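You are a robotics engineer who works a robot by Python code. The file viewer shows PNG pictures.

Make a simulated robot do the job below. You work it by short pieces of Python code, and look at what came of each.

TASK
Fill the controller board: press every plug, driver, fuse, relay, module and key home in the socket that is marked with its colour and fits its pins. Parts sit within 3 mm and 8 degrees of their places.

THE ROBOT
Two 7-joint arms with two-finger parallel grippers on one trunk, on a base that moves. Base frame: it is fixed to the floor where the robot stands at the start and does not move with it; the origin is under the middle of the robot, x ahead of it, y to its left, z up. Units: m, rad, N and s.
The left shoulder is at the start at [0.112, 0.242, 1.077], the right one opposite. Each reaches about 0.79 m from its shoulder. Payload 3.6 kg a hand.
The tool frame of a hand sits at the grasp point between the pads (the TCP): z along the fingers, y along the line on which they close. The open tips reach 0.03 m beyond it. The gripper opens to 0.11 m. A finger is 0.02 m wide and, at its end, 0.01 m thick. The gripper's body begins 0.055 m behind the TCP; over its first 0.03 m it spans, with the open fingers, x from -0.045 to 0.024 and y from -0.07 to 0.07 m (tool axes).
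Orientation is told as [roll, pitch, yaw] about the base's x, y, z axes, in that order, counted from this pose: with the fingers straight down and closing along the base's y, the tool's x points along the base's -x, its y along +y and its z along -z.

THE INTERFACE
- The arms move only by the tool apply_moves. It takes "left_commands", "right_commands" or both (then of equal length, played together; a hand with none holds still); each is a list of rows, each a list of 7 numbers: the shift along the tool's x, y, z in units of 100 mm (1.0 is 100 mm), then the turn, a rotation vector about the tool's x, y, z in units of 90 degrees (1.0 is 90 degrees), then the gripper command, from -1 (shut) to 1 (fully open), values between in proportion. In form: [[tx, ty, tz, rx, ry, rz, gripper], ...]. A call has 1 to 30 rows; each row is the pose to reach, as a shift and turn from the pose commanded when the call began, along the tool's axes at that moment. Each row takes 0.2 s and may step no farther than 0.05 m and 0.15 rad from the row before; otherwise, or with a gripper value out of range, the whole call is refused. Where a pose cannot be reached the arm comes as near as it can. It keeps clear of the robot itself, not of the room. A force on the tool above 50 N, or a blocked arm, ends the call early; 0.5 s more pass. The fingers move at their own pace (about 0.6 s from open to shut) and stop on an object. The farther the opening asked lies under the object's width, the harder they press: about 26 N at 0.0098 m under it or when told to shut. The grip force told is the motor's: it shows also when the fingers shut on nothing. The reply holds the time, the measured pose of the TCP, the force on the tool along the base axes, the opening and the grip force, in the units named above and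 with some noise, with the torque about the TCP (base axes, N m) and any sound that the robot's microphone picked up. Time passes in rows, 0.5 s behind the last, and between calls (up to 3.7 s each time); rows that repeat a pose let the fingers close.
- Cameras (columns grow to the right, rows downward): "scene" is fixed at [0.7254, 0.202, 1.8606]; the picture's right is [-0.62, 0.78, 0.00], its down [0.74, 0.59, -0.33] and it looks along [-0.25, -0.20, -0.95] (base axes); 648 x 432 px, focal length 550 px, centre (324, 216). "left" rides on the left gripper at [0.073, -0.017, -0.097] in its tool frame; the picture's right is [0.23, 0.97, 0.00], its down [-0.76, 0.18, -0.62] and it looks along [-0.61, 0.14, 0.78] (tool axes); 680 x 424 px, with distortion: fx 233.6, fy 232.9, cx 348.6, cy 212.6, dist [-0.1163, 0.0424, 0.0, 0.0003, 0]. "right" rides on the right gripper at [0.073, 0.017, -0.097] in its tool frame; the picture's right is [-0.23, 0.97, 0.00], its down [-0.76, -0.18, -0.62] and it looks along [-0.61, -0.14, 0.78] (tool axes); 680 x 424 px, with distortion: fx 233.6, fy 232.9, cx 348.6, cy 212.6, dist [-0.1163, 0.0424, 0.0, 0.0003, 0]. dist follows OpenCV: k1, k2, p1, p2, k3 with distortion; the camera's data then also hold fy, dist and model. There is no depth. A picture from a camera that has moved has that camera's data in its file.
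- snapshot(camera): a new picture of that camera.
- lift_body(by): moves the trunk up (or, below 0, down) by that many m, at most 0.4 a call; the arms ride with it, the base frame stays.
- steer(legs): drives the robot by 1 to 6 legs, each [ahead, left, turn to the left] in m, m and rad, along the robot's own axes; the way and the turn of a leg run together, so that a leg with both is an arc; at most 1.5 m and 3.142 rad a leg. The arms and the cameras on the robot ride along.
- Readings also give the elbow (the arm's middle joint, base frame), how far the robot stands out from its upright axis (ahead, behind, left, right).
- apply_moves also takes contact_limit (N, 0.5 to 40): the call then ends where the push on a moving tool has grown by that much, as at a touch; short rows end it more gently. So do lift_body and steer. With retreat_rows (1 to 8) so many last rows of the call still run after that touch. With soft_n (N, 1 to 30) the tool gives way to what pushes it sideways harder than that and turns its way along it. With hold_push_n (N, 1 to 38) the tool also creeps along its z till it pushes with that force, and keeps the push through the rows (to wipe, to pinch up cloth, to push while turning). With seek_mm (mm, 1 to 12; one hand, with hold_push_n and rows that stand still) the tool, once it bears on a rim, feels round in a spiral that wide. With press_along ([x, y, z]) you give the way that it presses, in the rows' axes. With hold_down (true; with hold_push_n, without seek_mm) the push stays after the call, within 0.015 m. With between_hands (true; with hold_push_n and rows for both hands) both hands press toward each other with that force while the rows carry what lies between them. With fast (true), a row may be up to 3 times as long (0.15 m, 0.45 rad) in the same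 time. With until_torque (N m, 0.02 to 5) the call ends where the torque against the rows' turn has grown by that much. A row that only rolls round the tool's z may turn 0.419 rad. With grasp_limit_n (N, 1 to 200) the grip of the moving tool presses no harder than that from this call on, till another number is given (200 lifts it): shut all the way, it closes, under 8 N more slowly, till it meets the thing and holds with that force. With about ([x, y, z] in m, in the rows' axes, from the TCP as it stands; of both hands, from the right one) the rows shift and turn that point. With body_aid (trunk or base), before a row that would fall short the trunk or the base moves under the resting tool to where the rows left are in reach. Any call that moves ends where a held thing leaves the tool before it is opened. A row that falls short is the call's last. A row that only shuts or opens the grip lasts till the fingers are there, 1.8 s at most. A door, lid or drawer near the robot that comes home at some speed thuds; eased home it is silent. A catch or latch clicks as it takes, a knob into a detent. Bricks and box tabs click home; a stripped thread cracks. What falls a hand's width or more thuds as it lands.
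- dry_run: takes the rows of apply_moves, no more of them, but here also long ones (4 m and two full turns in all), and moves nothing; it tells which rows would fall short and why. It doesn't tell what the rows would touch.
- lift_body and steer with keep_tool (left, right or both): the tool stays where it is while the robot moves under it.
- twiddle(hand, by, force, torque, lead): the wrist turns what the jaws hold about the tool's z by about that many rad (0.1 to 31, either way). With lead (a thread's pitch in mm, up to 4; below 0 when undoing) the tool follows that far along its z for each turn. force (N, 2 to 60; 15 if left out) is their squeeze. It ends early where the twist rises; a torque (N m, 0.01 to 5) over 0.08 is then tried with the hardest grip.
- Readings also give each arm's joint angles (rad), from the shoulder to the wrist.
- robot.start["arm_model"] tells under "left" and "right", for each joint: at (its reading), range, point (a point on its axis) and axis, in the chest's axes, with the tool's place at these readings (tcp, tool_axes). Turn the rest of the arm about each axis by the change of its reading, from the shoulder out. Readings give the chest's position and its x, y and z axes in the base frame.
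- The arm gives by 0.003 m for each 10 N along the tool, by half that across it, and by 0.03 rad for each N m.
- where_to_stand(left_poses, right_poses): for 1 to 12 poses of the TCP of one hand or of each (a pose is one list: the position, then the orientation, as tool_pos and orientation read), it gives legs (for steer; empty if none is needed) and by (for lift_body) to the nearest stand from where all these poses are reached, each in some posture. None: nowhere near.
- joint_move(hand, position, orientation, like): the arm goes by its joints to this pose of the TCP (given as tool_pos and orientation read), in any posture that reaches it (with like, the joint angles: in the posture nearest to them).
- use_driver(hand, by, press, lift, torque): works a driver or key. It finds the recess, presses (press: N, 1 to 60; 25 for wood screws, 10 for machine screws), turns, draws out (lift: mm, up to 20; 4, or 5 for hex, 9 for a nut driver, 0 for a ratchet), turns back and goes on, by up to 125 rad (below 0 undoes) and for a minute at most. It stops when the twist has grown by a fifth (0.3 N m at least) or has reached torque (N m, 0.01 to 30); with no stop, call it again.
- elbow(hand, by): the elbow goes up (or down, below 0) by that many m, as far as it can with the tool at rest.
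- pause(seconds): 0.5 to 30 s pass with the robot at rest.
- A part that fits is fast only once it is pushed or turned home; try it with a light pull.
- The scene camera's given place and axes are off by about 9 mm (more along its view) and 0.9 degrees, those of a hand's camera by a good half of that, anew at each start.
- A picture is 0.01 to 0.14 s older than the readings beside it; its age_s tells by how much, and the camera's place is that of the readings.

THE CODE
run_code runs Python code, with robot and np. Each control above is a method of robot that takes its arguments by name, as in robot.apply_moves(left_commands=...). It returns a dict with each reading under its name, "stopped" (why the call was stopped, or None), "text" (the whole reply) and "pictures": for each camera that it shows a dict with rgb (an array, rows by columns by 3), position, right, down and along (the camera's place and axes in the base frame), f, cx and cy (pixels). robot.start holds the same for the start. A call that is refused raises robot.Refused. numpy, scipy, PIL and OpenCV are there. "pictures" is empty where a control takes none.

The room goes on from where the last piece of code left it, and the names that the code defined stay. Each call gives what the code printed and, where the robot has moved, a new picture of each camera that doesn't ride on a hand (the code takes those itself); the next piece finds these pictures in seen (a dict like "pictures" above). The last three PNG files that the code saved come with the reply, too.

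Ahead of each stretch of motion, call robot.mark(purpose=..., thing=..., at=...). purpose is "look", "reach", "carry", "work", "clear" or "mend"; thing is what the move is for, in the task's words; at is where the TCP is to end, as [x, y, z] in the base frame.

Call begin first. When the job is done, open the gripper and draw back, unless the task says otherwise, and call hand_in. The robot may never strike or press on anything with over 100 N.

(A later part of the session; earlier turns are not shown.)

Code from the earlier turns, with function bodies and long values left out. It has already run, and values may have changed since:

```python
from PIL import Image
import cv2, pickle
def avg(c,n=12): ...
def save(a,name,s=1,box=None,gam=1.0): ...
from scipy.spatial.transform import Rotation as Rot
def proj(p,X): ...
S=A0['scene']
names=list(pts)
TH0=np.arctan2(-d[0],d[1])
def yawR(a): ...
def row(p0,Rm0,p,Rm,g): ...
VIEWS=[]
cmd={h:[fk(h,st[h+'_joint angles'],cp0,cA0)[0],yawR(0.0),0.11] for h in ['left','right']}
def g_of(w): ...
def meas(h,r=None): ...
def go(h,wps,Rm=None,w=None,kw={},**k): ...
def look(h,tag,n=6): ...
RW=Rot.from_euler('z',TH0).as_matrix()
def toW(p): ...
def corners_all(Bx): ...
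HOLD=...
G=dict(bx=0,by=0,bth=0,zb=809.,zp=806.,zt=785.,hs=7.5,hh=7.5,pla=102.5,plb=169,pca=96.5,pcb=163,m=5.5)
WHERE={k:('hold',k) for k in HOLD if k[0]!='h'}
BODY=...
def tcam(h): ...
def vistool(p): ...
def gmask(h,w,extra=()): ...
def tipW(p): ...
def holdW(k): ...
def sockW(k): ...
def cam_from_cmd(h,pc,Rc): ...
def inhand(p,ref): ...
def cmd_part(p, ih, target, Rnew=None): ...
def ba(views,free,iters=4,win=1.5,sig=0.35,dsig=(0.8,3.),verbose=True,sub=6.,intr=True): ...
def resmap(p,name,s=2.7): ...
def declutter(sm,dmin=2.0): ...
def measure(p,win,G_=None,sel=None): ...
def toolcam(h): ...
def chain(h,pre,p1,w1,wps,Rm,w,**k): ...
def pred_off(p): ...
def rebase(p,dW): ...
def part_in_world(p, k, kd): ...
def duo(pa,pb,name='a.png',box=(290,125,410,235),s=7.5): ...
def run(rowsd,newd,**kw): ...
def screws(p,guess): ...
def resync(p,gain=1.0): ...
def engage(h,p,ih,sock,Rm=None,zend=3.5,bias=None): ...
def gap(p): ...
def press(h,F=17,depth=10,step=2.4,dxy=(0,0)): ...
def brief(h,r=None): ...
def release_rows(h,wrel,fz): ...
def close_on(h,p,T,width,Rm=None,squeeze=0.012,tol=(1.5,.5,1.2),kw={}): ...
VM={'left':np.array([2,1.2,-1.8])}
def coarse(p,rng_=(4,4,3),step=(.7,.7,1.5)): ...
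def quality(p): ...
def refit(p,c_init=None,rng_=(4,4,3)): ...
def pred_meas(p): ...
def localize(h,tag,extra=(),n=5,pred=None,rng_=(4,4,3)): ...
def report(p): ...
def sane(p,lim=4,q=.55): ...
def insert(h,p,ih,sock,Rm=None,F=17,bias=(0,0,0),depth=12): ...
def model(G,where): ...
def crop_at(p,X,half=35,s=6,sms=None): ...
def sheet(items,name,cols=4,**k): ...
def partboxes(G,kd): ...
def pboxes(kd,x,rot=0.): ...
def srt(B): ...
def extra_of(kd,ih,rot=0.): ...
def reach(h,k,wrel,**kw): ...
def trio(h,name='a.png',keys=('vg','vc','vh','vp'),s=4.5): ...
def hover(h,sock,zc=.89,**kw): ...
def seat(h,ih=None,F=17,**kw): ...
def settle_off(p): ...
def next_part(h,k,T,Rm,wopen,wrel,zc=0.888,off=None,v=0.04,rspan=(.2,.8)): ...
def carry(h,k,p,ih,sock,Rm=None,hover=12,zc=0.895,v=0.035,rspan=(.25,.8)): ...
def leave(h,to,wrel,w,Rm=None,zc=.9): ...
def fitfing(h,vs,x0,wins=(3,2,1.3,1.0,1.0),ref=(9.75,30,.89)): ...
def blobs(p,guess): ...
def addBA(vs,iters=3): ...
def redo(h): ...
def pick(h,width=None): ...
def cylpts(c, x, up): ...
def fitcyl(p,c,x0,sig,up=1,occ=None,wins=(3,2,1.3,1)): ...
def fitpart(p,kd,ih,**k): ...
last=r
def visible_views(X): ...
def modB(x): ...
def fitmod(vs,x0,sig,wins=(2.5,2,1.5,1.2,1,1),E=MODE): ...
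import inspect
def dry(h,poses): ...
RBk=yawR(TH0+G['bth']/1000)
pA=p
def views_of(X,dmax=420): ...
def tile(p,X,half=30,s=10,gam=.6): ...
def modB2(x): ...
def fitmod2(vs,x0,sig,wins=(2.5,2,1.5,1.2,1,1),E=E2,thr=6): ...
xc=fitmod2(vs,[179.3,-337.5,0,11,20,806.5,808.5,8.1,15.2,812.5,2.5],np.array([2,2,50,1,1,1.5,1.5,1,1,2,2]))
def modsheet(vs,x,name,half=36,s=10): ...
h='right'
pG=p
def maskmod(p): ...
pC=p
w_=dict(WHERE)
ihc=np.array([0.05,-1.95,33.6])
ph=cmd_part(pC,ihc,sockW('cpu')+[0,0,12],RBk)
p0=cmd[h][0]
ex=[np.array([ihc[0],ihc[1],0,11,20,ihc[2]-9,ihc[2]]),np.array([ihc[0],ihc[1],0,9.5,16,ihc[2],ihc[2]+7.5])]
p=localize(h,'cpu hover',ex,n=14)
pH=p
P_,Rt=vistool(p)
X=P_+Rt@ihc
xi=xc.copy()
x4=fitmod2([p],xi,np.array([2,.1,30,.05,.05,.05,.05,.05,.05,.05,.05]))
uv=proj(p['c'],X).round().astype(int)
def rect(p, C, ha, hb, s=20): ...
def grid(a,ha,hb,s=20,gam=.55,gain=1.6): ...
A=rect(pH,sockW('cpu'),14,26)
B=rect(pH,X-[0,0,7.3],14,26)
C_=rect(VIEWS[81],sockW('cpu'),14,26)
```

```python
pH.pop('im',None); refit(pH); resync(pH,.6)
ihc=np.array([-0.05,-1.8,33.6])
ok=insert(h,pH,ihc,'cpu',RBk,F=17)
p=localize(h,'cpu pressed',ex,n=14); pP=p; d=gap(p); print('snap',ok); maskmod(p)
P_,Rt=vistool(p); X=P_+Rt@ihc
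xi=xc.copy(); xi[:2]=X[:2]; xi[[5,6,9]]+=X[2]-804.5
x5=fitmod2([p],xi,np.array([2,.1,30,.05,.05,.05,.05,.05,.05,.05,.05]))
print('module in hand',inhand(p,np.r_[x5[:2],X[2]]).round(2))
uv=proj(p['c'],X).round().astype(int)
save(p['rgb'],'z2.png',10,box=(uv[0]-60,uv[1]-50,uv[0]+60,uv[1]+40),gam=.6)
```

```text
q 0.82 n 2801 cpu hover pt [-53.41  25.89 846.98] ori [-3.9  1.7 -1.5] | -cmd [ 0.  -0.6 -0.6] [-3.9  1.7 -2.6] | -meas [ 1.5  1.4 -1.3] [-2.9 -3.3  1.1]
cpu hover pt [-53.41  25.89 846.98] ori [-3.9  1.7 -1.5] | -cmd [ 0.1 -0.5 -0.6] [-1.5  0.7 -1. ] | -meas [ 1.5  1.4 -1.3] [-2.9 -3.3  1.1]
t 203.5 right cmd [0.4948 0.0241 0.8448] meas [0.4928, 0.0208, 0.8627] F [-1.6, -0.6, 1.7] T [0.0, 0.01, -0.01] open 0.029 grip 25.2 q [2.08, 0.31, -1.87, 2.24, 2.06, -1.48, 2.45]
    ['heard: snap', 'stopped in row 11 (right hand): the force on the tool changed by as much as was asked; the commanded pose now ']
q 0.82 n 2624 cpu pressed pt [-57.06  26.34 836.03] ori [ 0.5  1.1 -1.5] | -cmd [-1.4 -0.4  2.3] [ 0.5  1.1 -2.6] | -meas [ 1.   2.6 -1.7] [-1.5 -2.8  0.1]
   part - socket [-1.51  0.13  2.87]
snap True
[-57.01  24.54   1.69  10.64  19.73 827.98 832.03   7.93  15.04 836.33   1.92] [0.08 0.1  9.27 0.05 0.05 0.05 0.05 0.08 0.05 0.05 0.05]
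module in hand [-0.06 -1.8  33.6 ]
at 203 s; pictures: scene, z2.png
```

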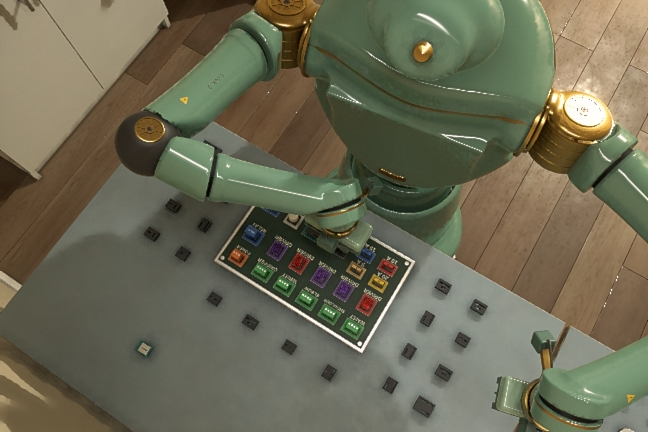

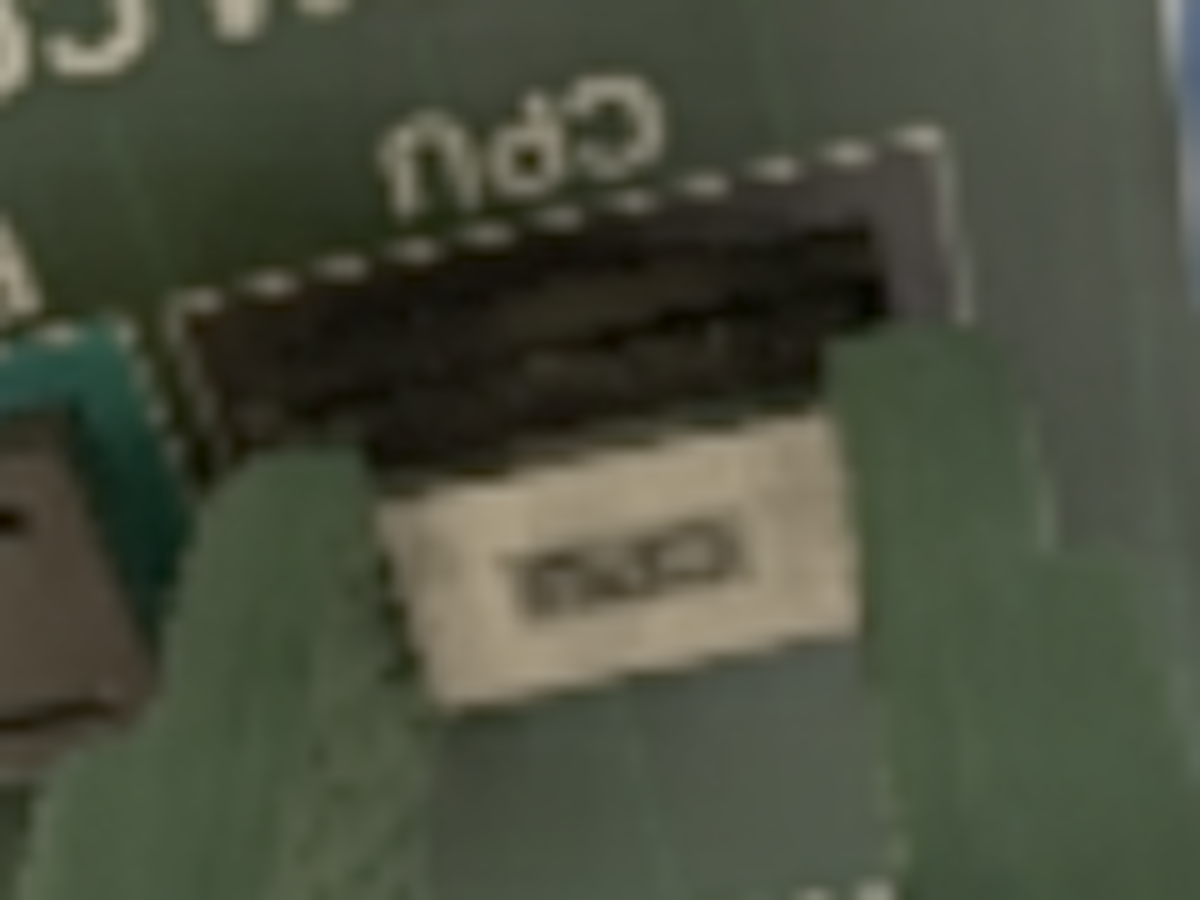

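```python
P_,Rt=vistool(pP); X=P_+Rt@ihc; ray=(X+[0,0,8.9])-pP['c']['position']; ray/=-ray[2]
s_=(sockW('cpu')[0]-X[0])/ray[0]; print('ray',ray.round(3),'gap if the blades are in their slots',(X+s_*ray-sockW('cpu')).round(2))
ihc2=Rt.T@(X+s_*ray-P_); print('in hand',ihc2.round(2))
for p in VIEWS[56:]:
    if p['hand']=='right' and 'c' in p:
        pm,Rm=meas('right',p['read']); print(p['tag'].ljust(12),tipW(p).round(1),(tipW(p)-toW(pm+Rm@[0,0,.025])).round(1),p['emeas'].round(1),round(p.get('q',0),2))
sc=avg('scene',20); S2=dict(S); S2['rgb']=sc['rgb']; S2.pop('im',None)
print(S.keys())
```

```text
ray [ 0.601 -0.166 -1.   ] gap if the blades are in their slots [ 0.   -0.28  0.36]
in hand [-1.56 -2.21 36.11]
b1 pressed   [ -56.5 -123.9  835.1] [ 1.7  2.2 -1.7] [-2.7 -3.   0.1] 0.78
b2 grasp     [ 114.  -301.5  816.8] [ 1.3  0.2 -1.5] [-6.3 -6.  -1. ] 0.8
b2 closed    [ 115.  -302.3  816.2] [ 1.5  0.4 -1. ] [-5.1 -6.9 -0.9] 0.84
b2 hover     [  16.  -125.   847.4] [ 1.7  1.7 -1.7] [-1.4 -0.8  1. ] 0.77
b2 pressed   [  14.9 -123.9  834.9] [ 1.8  1.1 -2.3] [-2.2 -2.2 -0.1] 0.75
key grasp    [ 114.2 -225.2  814.9] [ 2.1  0.8 -1.8] [-2.1 -3.6  0.1] 0.74
key closed   [ 114.9 -225.5  815.1] [ 2.7 -0.  -1.2] [-1.6 -2.4 -0.2] 0.77
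key hover    [-55.8 -75.5 846.5] [ 1.7  1.7 -0.5] [-0.1 -1.7  0.2] 0.8
key pressed  [-55.9 -74.7 833.7] [ 1.5  1.2 -1.9] [ 0.2 -2.8  0. ] 0.78
after drive  [121.5 -18.2 901.1] [ 2.2  1.6 -2.1] [-1.  -2.8 -0.4] 0.83
g4 grasp     [155.  -37.3 814.5] [ 2.6  0.9 -2.1] [-1.  -4.4  0.3] 0.61
g4 closed    [155.  -37.5 815.3] [ 1.3  1.4 -0.9] [-3.  -6.5  1.1] 0.64
g4 hover     [ 66.5 -17.5 846.6] [ 0.9  2.1 -2. ] [-1.1 -1.5  0.7] 0.83
g4 pressed   [ 66.5 -17.7 833.7] [ 2.2  3.  -3. ] [-1.6 -3.6  0.2] 0.82
p2 grasp     [154.5 136.9 818.2] [ 3.4  1.5 -2. ] [-2.5 -0.3 -0.4] 0.7
p2 closed    [154.1 136.6 818.6] [ 3.4  1.5 -2. ] [-2.2 -0.6 -0.1] 0.76
p2 hover     [ 14.6  82.3 850.3] [ 2.7  1.6 -0.6] [-3.5 -4.1  1. ] 0.78
p2 pressed   [ 13.9  82.8 837.4] [ 2.3  1.5 -1.2] [-1.8 -3.7  1. ] 0.76
fy grasp     [155.1  49.4 815.1] [ 1.9  1.5 -2.3] [-1.3  0.2 -1.5] 0.66
fy closed    [154.7  49.9 814.8] [ 3.   1.4 -2.5] [-1.5 -0.2 -1. ] 0.67
fy hover     [-31.7 130.2 846.4] [ 1.3  0.9 -2.1] [-1.5 -2.6 -0. ] 0.8
fy pressed   [-31.2 130.9 833.1] [ 0.8  1.1 -0.9] [-2.5 -2.5 -0. ] 0.81
ft grasp     [ 153.3 -120.8  814.5] [ 3.  -0.4 -1.9] [-0.2 -3.4 -0.3] 0.76
ft closed    [ 155.1 -120.5  814.6] [ 1.8  1.3 -1.1] [ 0.4 -2.6  0.4] 0.71
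ft hover     [-29.4  82.6 846.9] [ 3.   3.  -1.9] [ 0.6 -1.6  0.4] 0.8
ft pressed   [-31.3  82.4 833.3] [ 0.5  1.8 -1. ] [-1.6 -1.3 -0.2] 0.78
cpu above    [ 177.4 -335.8  827.5] [ 2.3 -0.4 -3.8] [ 7.1 -3.5  5.2] 0.99
cpu grasp    [ 178.8 -337.9  812.8] [ 2.2  1.1 -4.2] [ 8.4 -5.4  4.5] 0.99
cpu closed   [ 179.2 -337.7  813.1] [ 2.3  1.1 -4.3] [ 8.9 -4.1  4.8] 0.97
cpu closed2  [ 179.3 -337.7  813. ] [ 2.2  1.1 -4.5] [ 8.4 -4.5  4.8] 0.99
cpu hover    [-53.4  25.9 847. ] [ 1.5  1.4 -1.3] [-2.9 -3.3  1.1] 0.82
cpu pressed  [-57.1  26.3 836. ] [ 1.   2.6 -1.7] [-1.5 -2.8  0.1] 0.82
dict_keys(['position', 'right', 'down', 'along', 'f', 'cx', 'cy', 'age_s', 'rgb', 'hand', 'tag', 'c0', 'c', 'where', 'mask', 'sm', 'im', 'ms', 'N', 'd', 'msm'])
at 203 s; pictures: none, as the robot has not moved
```

```python
VM['right']=np.array([2.0,1.0,-1.8])
def kinview(p,eo=(-2,-3,0)):
    h=p['hand']; pm,Rm=meas(h,p['read']); ct=tcam(h); Rw=Rot.from_rotvec(np.array(eo)/1000).as_matrix()@RW.T@Rm; c=dict(ct)
    tip=toW(pm+Rm@[0,0,.025])+VM[h]; c['position']=tip+Rw@(ct['position']-[0,0,25.]); c['R']=Rw@ct['R']; return c
qs=[]
for p in (pA,pG,pC):
    q=dict(p); q['c']=kinview(p); m=np.zeros((424,680),np.uint8); cv2.fillPoly(m,[np.array(BODY['right'],np.int32)],1); q['mask2']=m>0; qs.append(q)
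S2['mask2']=np.zeros(S2['rgb'].shape[:2],bool)
xr0=np.array([299.3,-177,80,10.6,13.8,805.05,809.1,8.1,8.8,813.4,2.0])
sg=np.array([3,3,60,.3,.7,.1,.1,.2,.7,.1,.3])
xr=fitmod2(qs+[S2],xr0,sg)
xr_s=fitmod2([S2],xr,np.array([3,3,100,.05,.05,.05,.05,.05,.05,.05,.05]))
xr_h=fitmod2(qs,xr,np.array([3,3,100,.05,.05,.05,.05,.05,.05,.05,.05]))
modsheet(qs+[S2],xr,'z.png',half=22,s=16)
```

```text
[ 298.67 -175.26   62.65   10.84   14.81  805.07  807.95    8.38    9.15  813.38    1.82] [ 0.21  0.25 13.41  0.28  0.31  0.1   0.19  0.16  0.15  0.1   0.28]
[ 299.47 -175.37   46.65   10.84   14.81  805.07  807.94    8.39    9.15  813.38    1.82] [ 0.39  0.28 40.67  0.05  0.05  0.05  0.05  0.05  0.05  0.05  0.05]
[ 298.61 -175.23   62.21   10.83   14.81  805.07  807.95    8.4     9.15  813.37    1.82] [ 0.11  0.15 13.44  0.05  0.05  0.05  0.05  0.05  0.05  0.05  0.05]
at 203 s; pictures: z.png
```

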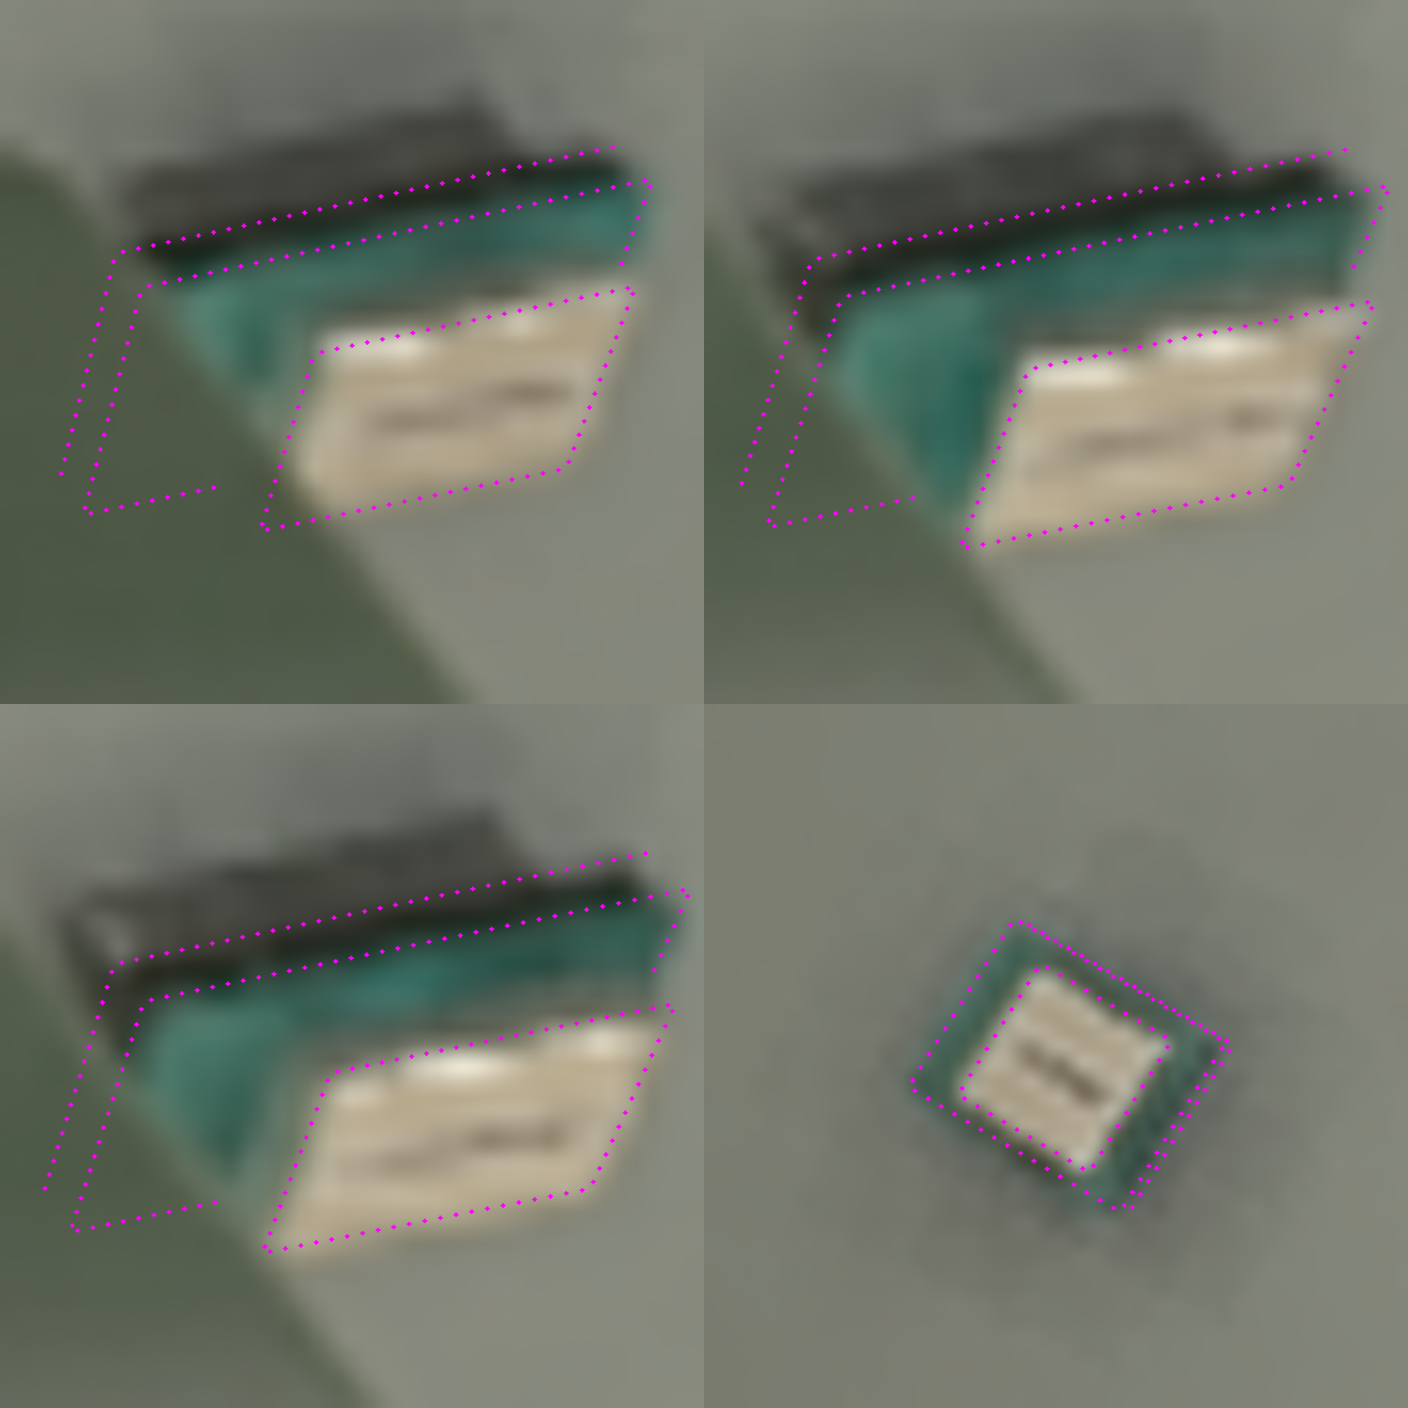

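```python
WHERE['cpu']=('sock','cpu'); settle_off(pP)
Rr=yawR(TH0+0.060)
next_part(h,'radio',np.array([299.3,-173.4,831.]),Rr,0.030,0.039,zc=0.890)
def klook(tag,n=16):
    p=look(h,tag,n); p['c0']=cam_from_cmd(h,*cmd[h][:2]); p['where']=dict(WHERE); p['mask']=gmask(h,last[h+'_opening']*1000); p['c']=kinview(p); report(p); maskmod(p); return p
p=klook('radio above',24); rA=p
xr1=xr.copy(); xr1[[4,6]]=14,809.1
xr2=fitmod2([p],xr1,np.array([3,3,60,.3,.5,.1,.1,.3,.5,.05,.4]),wins=(4,3,2,1.5,1.2,1,1))
save(p['rgb'],'r.png',2,gam=.8)
modsheet([p],xr2,'z.png',half=40,s=10)
```

```text
t 208.0 right cmd [ 0.8681 -0.1319  0.856 ] meas [0.8683, -0.1342, 0.8568] F [-0.6, 0.3, 0.6] T [0.0, -0.01, -0.01] open 0.0302 grip 0.1 q [1.84, 0.49, -1.71, 0.87, 2.22, -1.78, 1.0]
radio above pt [ 298.6  -173.27  830.  ] ori [-1.2  2.1 58.3] | -cmd [ 1.8 -1.3 -1. ] [-1.3  2.  -1.6] | -meas [ 2.   1.  -1.8] [-2. -3.  0.]
[ 297.35 -175.53   55.09   11.08   13.87  805.05  809.11    8.02    9.07  813.38    2.04] [0.22 0.22 8.29 0.22 0.22 0.1  0.1  0.25 0.1  0.05 0.24]
at 208 s; pictures: scene, r.png, z.png
```

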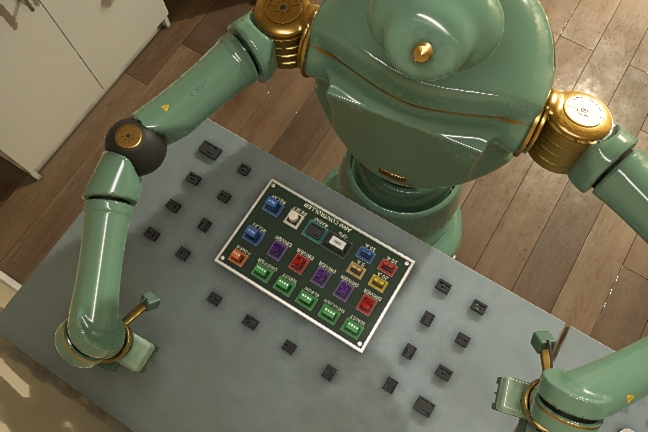

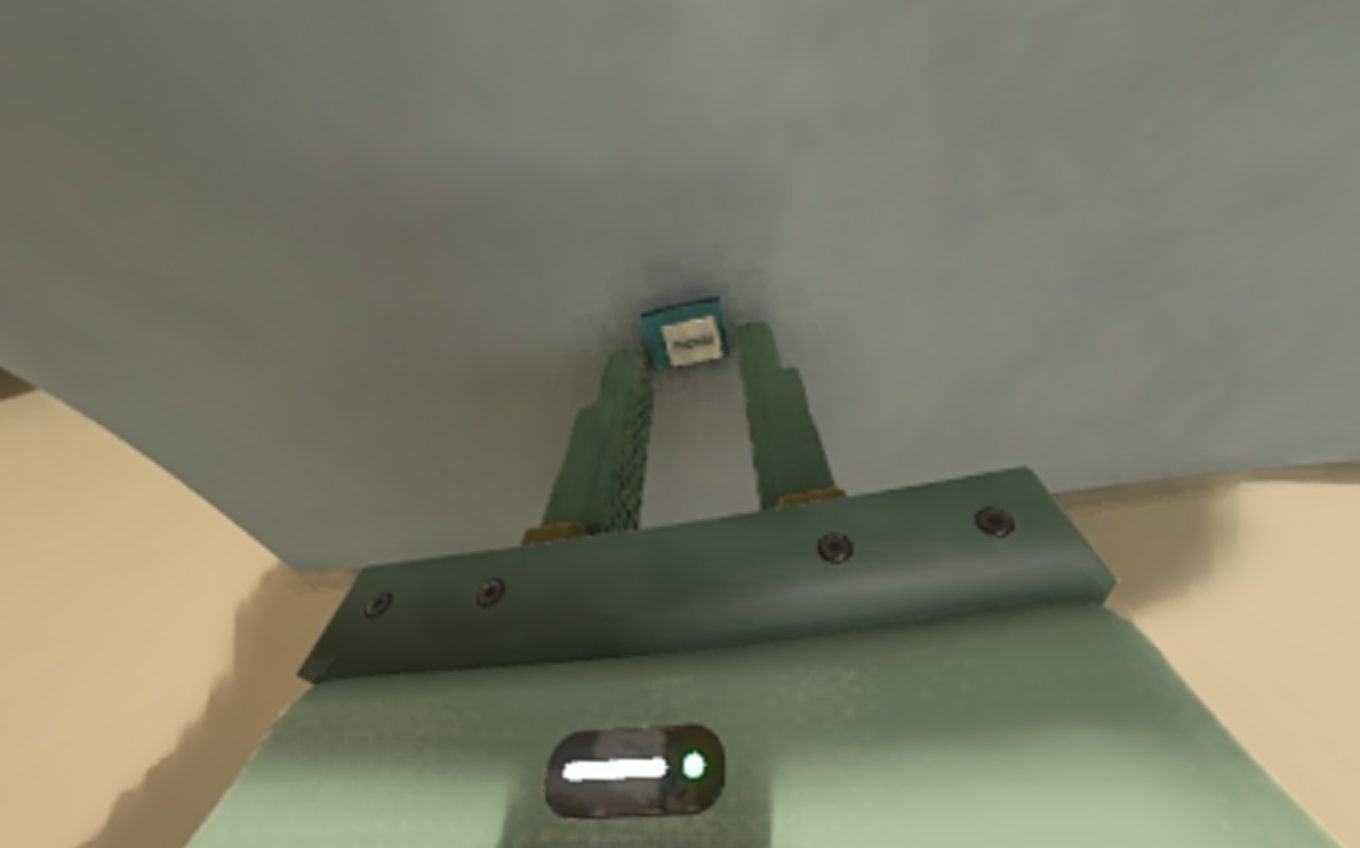

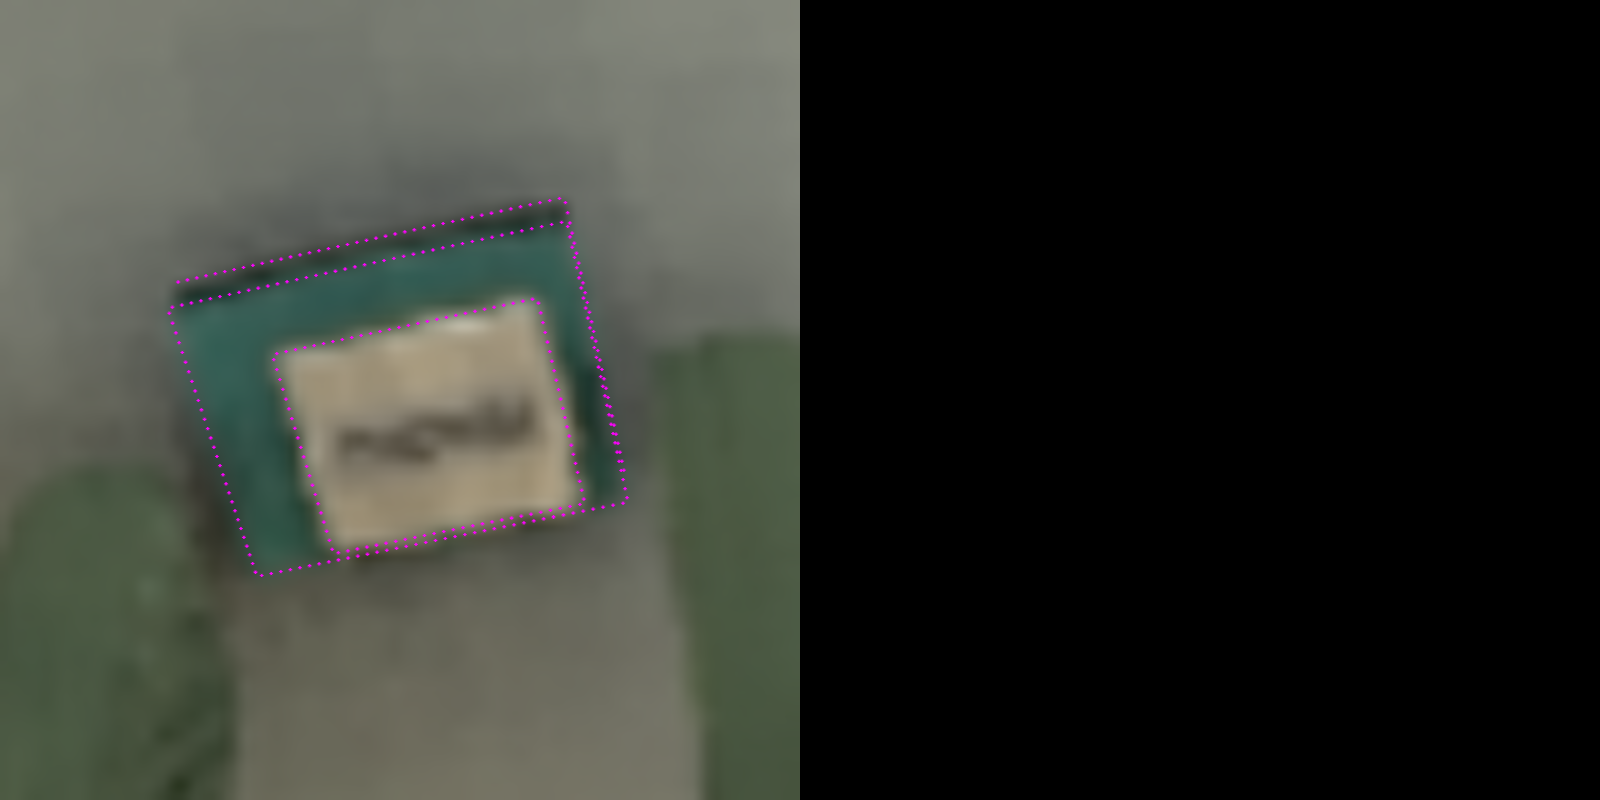

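```python
a=xr2[2]/1000; Tg=np.r_[xr2[:2]+2.0*np.array([-np.sin(a),np.cos(a)]),0]
d=Tg-tipW(rA); d[2]=-13.9; print(d)
pg=cmd[h][0]+RW@d/1000
robot.mark(purpose='reach',thing='radio module',at=[float(x) for x in pg])
go(h,[pg],Rr,0.024,n=3,gspan=(0,.5))
p=klook('radio grasp',20); rG=p
SG=np.array([2,2,30,.05,.05,.05,.05,.05,.05,.05,.05])
xr3=fitmod2([p],xr2,SG)
print('module in hand',inhand(p,np.r_[xr3[:2],804.5]).round(2))
modsheet([p],xr3,'z.png',half=40,s=10)
```

```text
[ -1.3611  -0.2563 -13.9   ]
t 208.9 right cmd [ 0.8668 -0.1323  0.8421] meas [0.8671, -0.1347, 0.8421] F [-0.2, -0.6, -0.3] T [0.04, 0.02, 0.01] open 0.0242 grip 0.1 q [1.82, 0.49, -1.71, 0.88, 2.2, -1.75, 1.0]
radio grasp pt [ 297.3  -173.63  815.3 ] ori [-1.2  4.1 60.3] | -cmd [ 1.9 -1.4 -1.8] [-1.4  4.   0.3] | -meas [ 2.   1.  -1.8] [-2. -3. -0.]
Traceback (most recent call last):
  File "code94", line 8, in <module>
    xr3=fitmod2([p],xr2,SG)
  File "code82", line 11, in fitmod2
    sm=samples(p['c'],modB2(x),E,p.get('mask2',p['mask']),step=1.,endpx=1.,shape=p['rgb'].shape); sm=declutter(sm,1.2); p['msm']=sm; M.append(search(prep(p),sm,win,thr))
IndexError: too many indices for array: array is 1-dimensional, but 2 were indexed
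at 209 s; pictures: scene
```

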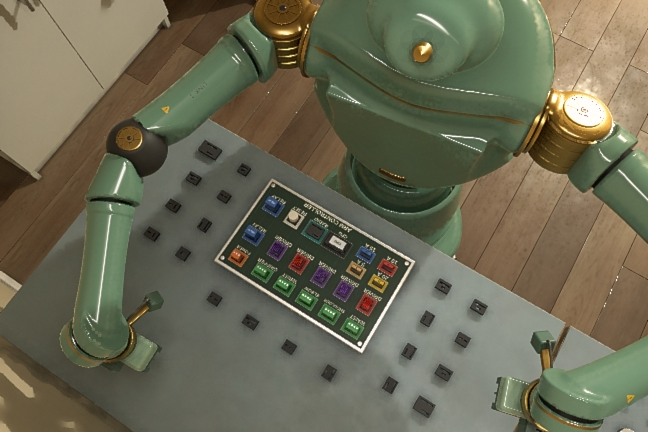

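```python
uv=proj(rG['c'],np.r_[xr2[:2],808]).round().astype(int); print(uv)
save(rG['rgb'],'z2.png',12,box=(uv[0]-45,uv[1]-35,uv[0]+45,uv[1]+35),gam=.6)
print(rG['msm']['uv'].shape)
modsheet([rG],xr2,'z.png',half=40,s=10)
```

```text
[343 180]
Traceback (most recent call last):
  File "code95", line 3, in <module>
    print(rG['msm']['uv'].shape)
          ~~^^^^^^^
KeyError: 'msm'
at 209 s; pictures: z2.png
```

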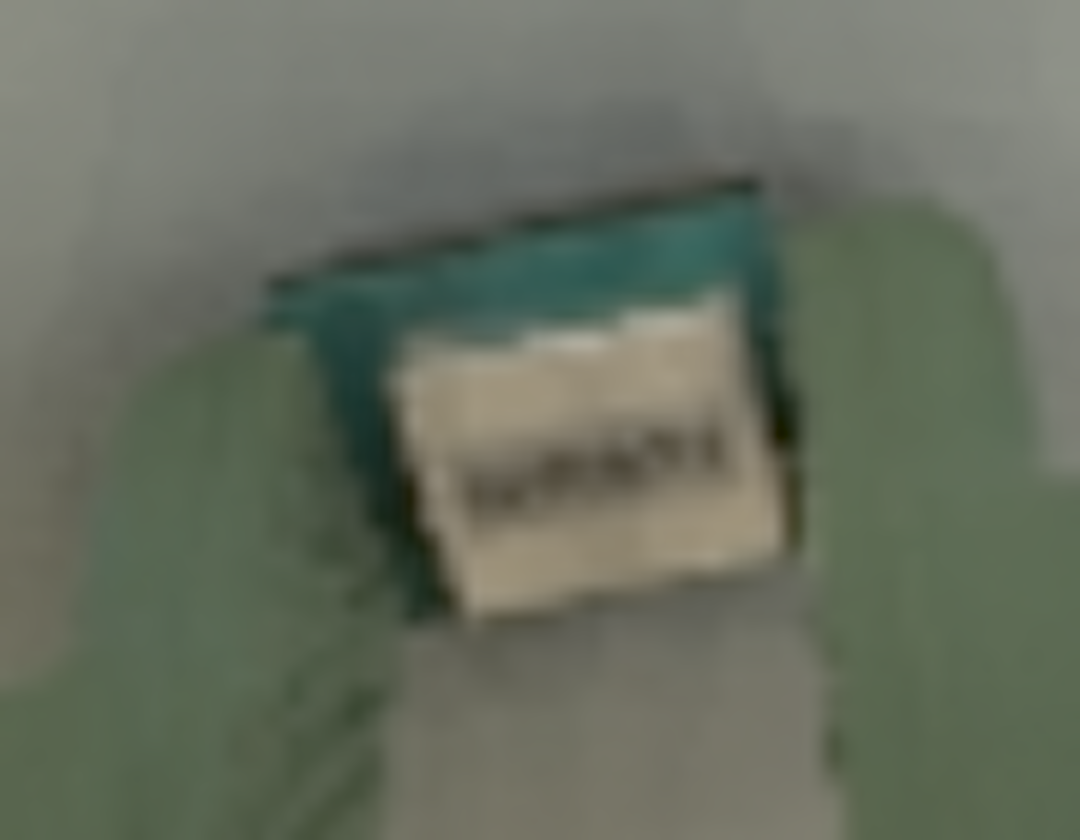

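```python
import types,dis
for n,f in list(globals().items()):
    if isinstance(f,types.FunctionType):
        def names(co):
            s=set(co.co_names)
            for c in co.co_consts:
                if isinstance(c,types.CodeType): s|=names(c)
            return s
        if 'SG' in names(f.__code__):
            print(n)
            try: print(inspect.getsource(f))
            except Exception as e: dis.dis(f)
```

```text
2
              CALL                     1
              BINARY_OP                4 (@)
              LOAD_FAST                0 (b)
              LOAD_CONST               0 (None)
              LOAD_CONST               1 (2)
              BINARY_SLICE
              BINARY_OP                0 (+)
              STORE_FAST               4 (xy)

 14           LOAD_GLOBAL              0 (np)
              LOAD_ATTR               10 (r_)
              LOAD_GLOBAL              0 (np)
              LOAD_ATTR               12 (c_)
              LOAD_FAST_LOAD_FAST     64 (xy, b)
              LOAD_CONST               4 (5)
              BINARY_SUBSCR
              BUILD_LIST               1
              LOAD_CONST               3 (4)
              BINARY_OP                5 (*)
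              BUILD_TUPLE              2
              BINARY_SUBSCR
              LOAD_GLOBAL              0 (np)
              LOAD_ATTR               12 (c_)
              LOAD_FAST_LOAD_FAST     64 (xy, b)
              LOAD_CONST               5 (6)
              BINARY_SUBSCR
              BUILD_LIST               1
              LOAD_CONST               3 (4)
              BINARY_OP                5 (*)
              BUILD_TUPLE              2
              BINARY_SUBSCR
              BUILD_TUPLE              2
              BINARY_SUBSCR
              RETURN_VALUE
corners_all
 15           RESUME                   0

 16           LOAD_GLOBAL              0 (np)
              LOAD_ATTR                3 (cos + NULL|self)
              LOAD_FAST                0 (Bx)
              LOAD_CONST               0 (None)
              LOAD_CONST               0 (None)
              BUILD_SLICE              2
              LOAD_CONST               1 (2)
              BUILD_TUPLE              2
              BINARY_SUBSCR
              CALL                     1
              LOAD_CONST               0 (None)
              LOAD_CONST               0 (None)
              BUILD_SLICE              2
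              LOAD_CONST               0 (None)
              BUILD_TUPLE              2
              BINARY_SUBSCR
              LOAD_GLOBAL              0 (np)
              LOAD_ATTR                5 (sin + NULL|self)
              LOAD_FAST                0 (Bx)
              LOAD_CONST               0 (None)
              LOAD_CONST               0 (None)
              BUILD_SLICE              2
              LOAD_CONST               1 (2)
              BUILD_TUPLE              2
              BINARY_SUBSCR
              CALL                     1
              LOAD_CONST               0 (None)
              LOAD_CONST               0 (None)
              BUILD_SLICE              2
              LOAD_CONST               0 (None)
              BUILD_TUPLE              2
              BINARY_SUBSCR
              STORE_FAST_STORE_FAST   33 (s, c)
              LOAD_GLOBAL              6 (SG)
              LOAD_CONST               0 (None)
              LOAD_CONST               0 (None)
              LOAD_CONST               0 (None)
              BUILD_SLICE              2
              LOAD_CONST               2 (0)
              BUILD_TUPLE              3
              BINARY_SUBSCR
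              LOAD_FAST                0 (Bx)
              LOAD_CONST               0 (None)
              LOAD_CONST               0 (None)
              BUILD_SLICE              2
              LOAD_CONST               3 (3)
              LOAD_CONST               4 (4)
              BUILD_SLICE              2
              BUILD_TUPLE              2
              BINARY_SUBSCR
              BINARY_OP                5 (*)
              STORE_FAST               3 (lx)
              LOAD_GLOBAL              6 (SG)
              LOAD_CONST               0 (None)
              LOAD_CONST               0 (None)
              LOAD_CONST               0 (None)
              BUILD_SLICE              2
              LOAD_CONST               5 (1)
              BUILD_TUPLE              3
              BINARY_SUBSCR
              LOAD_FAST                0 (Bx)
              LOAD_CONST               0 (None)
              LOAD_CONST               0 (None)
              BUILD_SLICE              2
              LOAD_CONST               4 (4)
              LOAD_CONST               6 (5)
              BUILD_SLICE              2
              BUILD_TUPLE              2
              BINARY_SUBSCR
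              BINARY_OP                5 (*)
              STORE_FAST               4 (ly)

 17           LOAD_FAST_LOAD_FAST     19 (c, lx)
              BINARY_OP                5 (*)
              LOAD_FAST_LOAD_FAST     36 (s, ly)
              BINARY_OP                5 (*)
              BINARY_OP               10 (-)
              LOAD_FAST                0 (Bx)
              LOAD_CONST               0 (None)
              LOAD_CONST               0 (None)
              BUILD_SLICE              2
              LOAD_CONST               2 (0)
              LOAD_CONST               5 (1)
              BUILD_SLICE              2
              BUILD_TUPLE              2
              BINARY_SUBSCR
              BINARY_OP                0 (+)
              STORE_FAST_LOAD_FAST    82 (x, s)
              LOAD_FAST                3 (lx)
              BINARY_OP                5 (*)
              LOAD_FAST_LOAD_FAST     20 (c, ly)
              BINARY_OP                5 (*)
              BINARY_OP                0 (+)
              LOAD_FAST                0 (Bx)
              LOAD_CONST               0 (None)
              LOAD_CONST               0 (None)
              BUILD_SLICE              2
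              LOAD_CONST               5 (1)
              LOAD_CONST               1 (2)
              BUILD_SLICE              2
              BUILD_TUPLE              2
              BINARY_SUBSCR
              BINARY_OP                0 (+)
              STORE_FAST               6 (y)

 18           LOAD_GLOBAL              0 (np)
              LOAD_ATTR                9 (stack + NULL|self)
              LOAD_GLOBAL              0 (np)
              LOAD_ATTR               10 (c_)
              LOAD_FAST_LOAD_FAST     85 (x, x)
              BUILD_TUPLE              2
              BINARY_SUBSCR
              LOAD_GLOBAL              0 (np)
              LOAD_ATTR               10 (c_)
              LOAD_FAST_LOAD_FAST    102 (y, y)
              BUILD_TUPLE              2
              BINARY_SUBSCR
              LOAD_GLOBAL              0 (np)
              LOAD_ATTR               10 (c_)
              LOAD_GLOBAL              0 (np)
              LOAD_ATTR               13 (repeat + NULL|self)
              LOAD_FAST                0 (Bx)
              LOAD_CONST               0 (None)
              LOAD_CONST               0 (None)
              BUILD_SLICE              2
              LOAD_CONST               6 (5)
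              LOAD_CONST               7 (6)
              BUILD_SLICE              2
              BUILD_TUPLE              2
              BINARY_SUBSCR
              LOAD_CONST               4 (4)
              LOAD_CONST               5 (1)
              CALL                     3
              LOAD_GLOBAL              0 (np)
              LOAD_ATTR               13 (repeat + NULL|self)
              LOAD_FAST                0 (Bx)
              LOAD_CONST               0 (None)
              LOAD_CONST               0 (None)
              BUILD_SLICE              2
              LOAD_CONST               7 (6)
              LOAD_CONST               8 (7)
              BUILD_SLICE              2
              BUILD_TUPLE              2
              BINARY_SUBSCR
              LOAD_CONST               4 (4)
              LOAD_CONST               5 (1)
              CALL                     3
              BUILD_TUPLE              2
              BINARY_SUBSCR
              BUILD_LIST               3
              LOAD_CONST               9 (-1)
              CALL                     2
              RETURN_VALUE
at 209 s; pictures: none, as the robot has not moved
```

```python
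SIGM=np.array([2,2,30,.05,.05,.05,.05,.05,.05,.05,.05])
base=np.array([[-1,-1],[1,-1],[1,1],[-1,1]],float); best=None
for rev in(1,-1):
    for k_ in range(4):
        SG=np.roll(base[::rev],k_,0); Cn=corners_all(model(G,pP['where'])[0]); sm=pP['sm']
        X_=Cn[sm['bi'],sm['a']]*(1-sm['t'])+Cn[sm['bi'],sm['b']]*sm['t']; e=np.abs(proj(pP['c'],X_)-sm['uv']).mean()
        if best is None or e<best[0]: best=(e,SG.copy())
SG=best[1]; print(best)
xr3=fitmod2([rG],xr2,SIGM)
print('module in hand',inhand(rG,np.r_[xr3[:2],804.5]).round(2))
# the same measure on the CPU as it was held (tips on its board)
for p in(pC,):
    q=dict(p); q['c']=kinview(p); xi=xc.copy(); xi[1]-=2.1; xi[0]+=1.3; x_=fitmod2([q],xi,np.array([2,.1,30,.05,.05,.05,.05,.05,.05,.05,.05])); print('cpu in hand',inhand(q,np.r_[x_[:2],804.5]).round(2))
modsheet([rG],xr3,'z.png',half=40,s=10)
```

```text
(np.float64(0.0), array([[-1., -1.],
       [ 1., -1.],
       [ 1.,  1.],
       [-1.,  1.]]))
[ 297.3  -175.2    49.35   11.07   13.87  805.07  809.09    8.02    9.15  813.38    2.04] [0.08 0.1  9.08 0.05 0.05 0.06 0.06 0.05 0.09 0.05 0.05]
module in hand [ 0.05 -1.55 35.8 ]
[ 180.33 -339.57    3.31   10.64   19.73  805.04  809.11    7.81   15.04  813.41    1.92] [0.11 0.1  7.16 0.05 0.05 0.05 0.05 0.15 0.05 0.05 0.05]
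cpu in hand [-1.22 -1.76 36.2 ]
at 209 s; pictures: z.png
```

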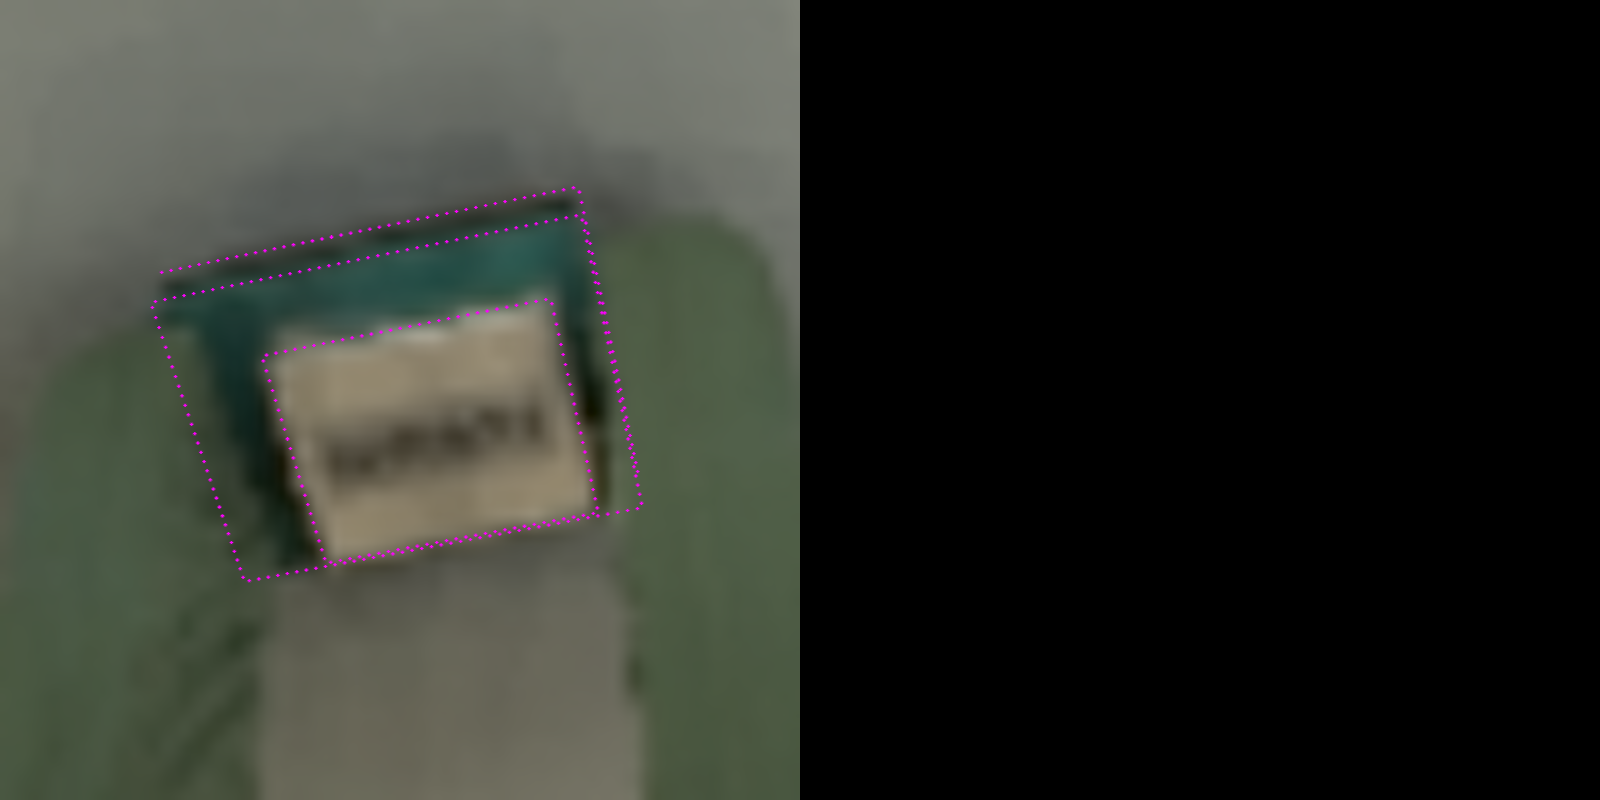

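```python
p0,Rm0,w0=cmd[h]
run({h:[row(p0,Rm0,p0,Rm0,g_of(0.006))]},{h:[p0,Rm0,0.006]})
print([l for l in last['text'].split('\n') if 'mean' in l])
p=klook('radio closed',20); rC=p
xi=xr3.copy(); xi[1]-=.45
xr4=fitmod2([p],xi,np.array([2,.3,30,.05,.05,.05,.05,.05,.05,.05,.05]))
print('module in hand',inhand(p,np.r_[xr4[:2],804.5]).round(2))
modsheet([p],xr4,'z.png',half=40,s=10)
```

```text
t 209.5 right cmd [ 0.8668 -0.1323  0.8421] meas [0.8669, -0.135, 0.8424] F [-0.1, 0.8, 0.6] T [0.02, 0.03, -0.05] open 0.0169 grip 26.4 q [1.82, 0.5, -1.71, 0.88, 2.2, -1.75, 1.0]
['left_mean force: [0.11, -0.39, 0.23]', 'right_mean force: [0.32, 0.27, -0.02]']
radio closed pt [ 297.07 -173.91  815.6 ] ori [-1.2  4.1 60.3] | -cmd [ 1.6 -1.6 -1.5] [-1.4  4.   0.3] | -meas [ 2.   1.  -1.8] [-2. -3. -0.]
[ 297.44 -175.73   68.49   11.07   13.87  805.08  809.08    8.02    9.15  813.38    2.04] [ 0.09  0.3  11.92  0.05  0.05  0.05  0.05  0.05  0.05  0.05  0.05]
module in hand [-0.31 -1.83 36.1 ]
at 210 s; pictures: scene, z.png
```

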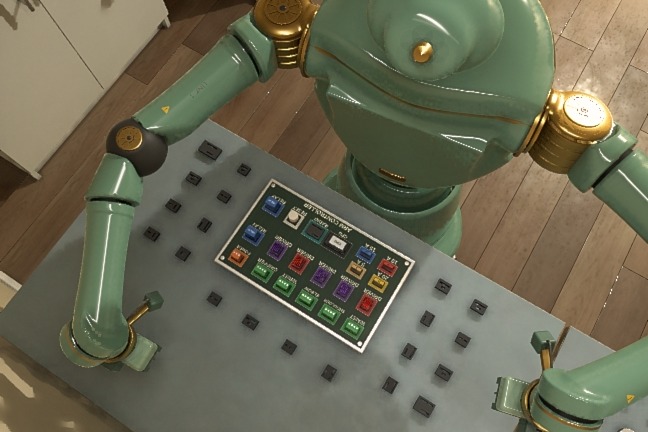

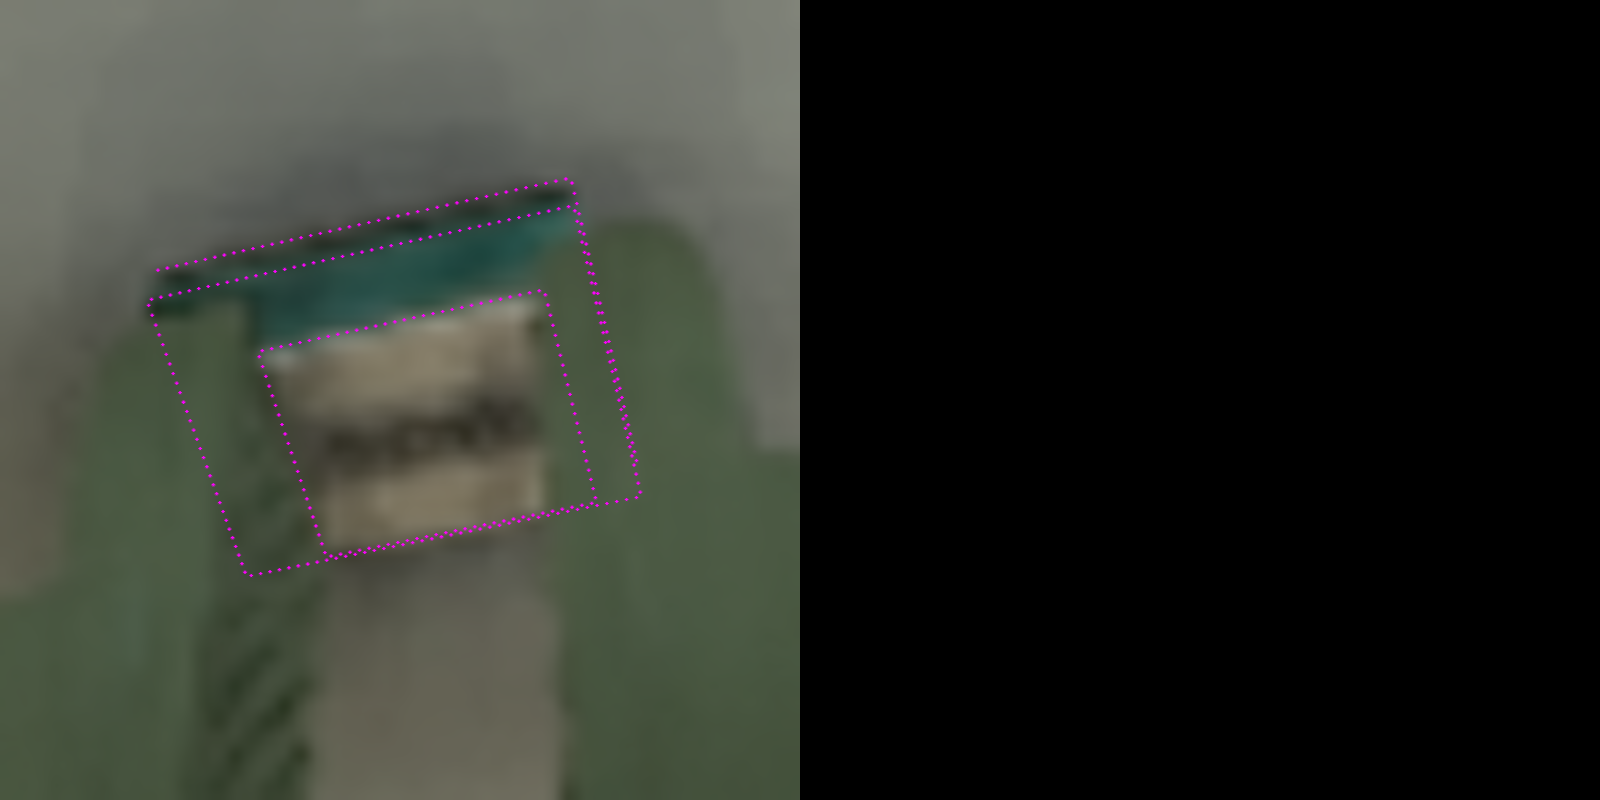

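```python
ihr=np.array([-0.55,-1.95,36.4])
carry(h,'radio',rC,ihr,'radio',Rm=RBk,hover=13,zc=0.902)
ex=[np.array([ihr[0],ihr[1],0,11,14,ihr[2]-9,ihr[2]]),np.array([ihr[0],ihr[1],0,9.5,13,ihr[2],ihr[2]+7.5])]
p=localize(h,'radio hover',ex,n=24); rH=p; sane(p); maskmod(p)
P_,Rt=vistool(p); X=P_+Rt@ihr; print('part - socket',(X-sockW('radio')).round(2))
xi=xr4.copy(); xi[:2]=X[:2]; xi[2]=0; xi[[5,6,9]]+=X[2]-804.5
xr5=fitmod2([p],xi,np.array([2,.1,30,.05,.05,.05,.05,.05,.05,.05,.05]))
print('module in hand',inhand(p,np.r_[xr5[:2],X[2]]).round(2))
save(p['rgb'],'r.png',2,gam=.8)
A_=rect(rH,sockW('radio'),14,22); B_=rect(rH,X-[0,0,7.3],14,22); C_=rect(pH,sockW('radio'),14,22)
Image.fromarray(np.vstack([grid(A_,14,22),grid(B_,14,22),grid(C_,14,22)])).save('z.png')
```

```text
t 213.6 right cmd [ 0.501  -0.0256  0.8755] meas [0.4995, -0.0265, 0.8789] F [0.6, -0.3, -0.4] T [-0.04, 0.02, 0.02] open 0.0169 grip 26.3 q [2.12, 0.49, -1.86, 2.37, 2.09, -1.53, 2.41]
q 0.82 n 2859 radio hover pt [-54.26 -23.36 851.47] ori [-1.8  0.6  3.3] | -cmd [1. 0. 1.] [-1.8  0.6  2.3] | -meas [ 2.7  0.7 -2.4] [-1.7 -3.4  1. ]
part - socket [ 1.89  0.6  15.51]
[-53.35 -25.33  -5.15  11.05  13.87 840.65 844.66   8.04   9.15 848.94   2.04] [ 0.1   0.1  15.38  0.06  0.05  0.05  0.05  0.06  0.05  0.05  0.05]
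module in hand [-0.91 -1.95 36.4 ]
at 214 s; pictures: scene, r.png, z.png
```

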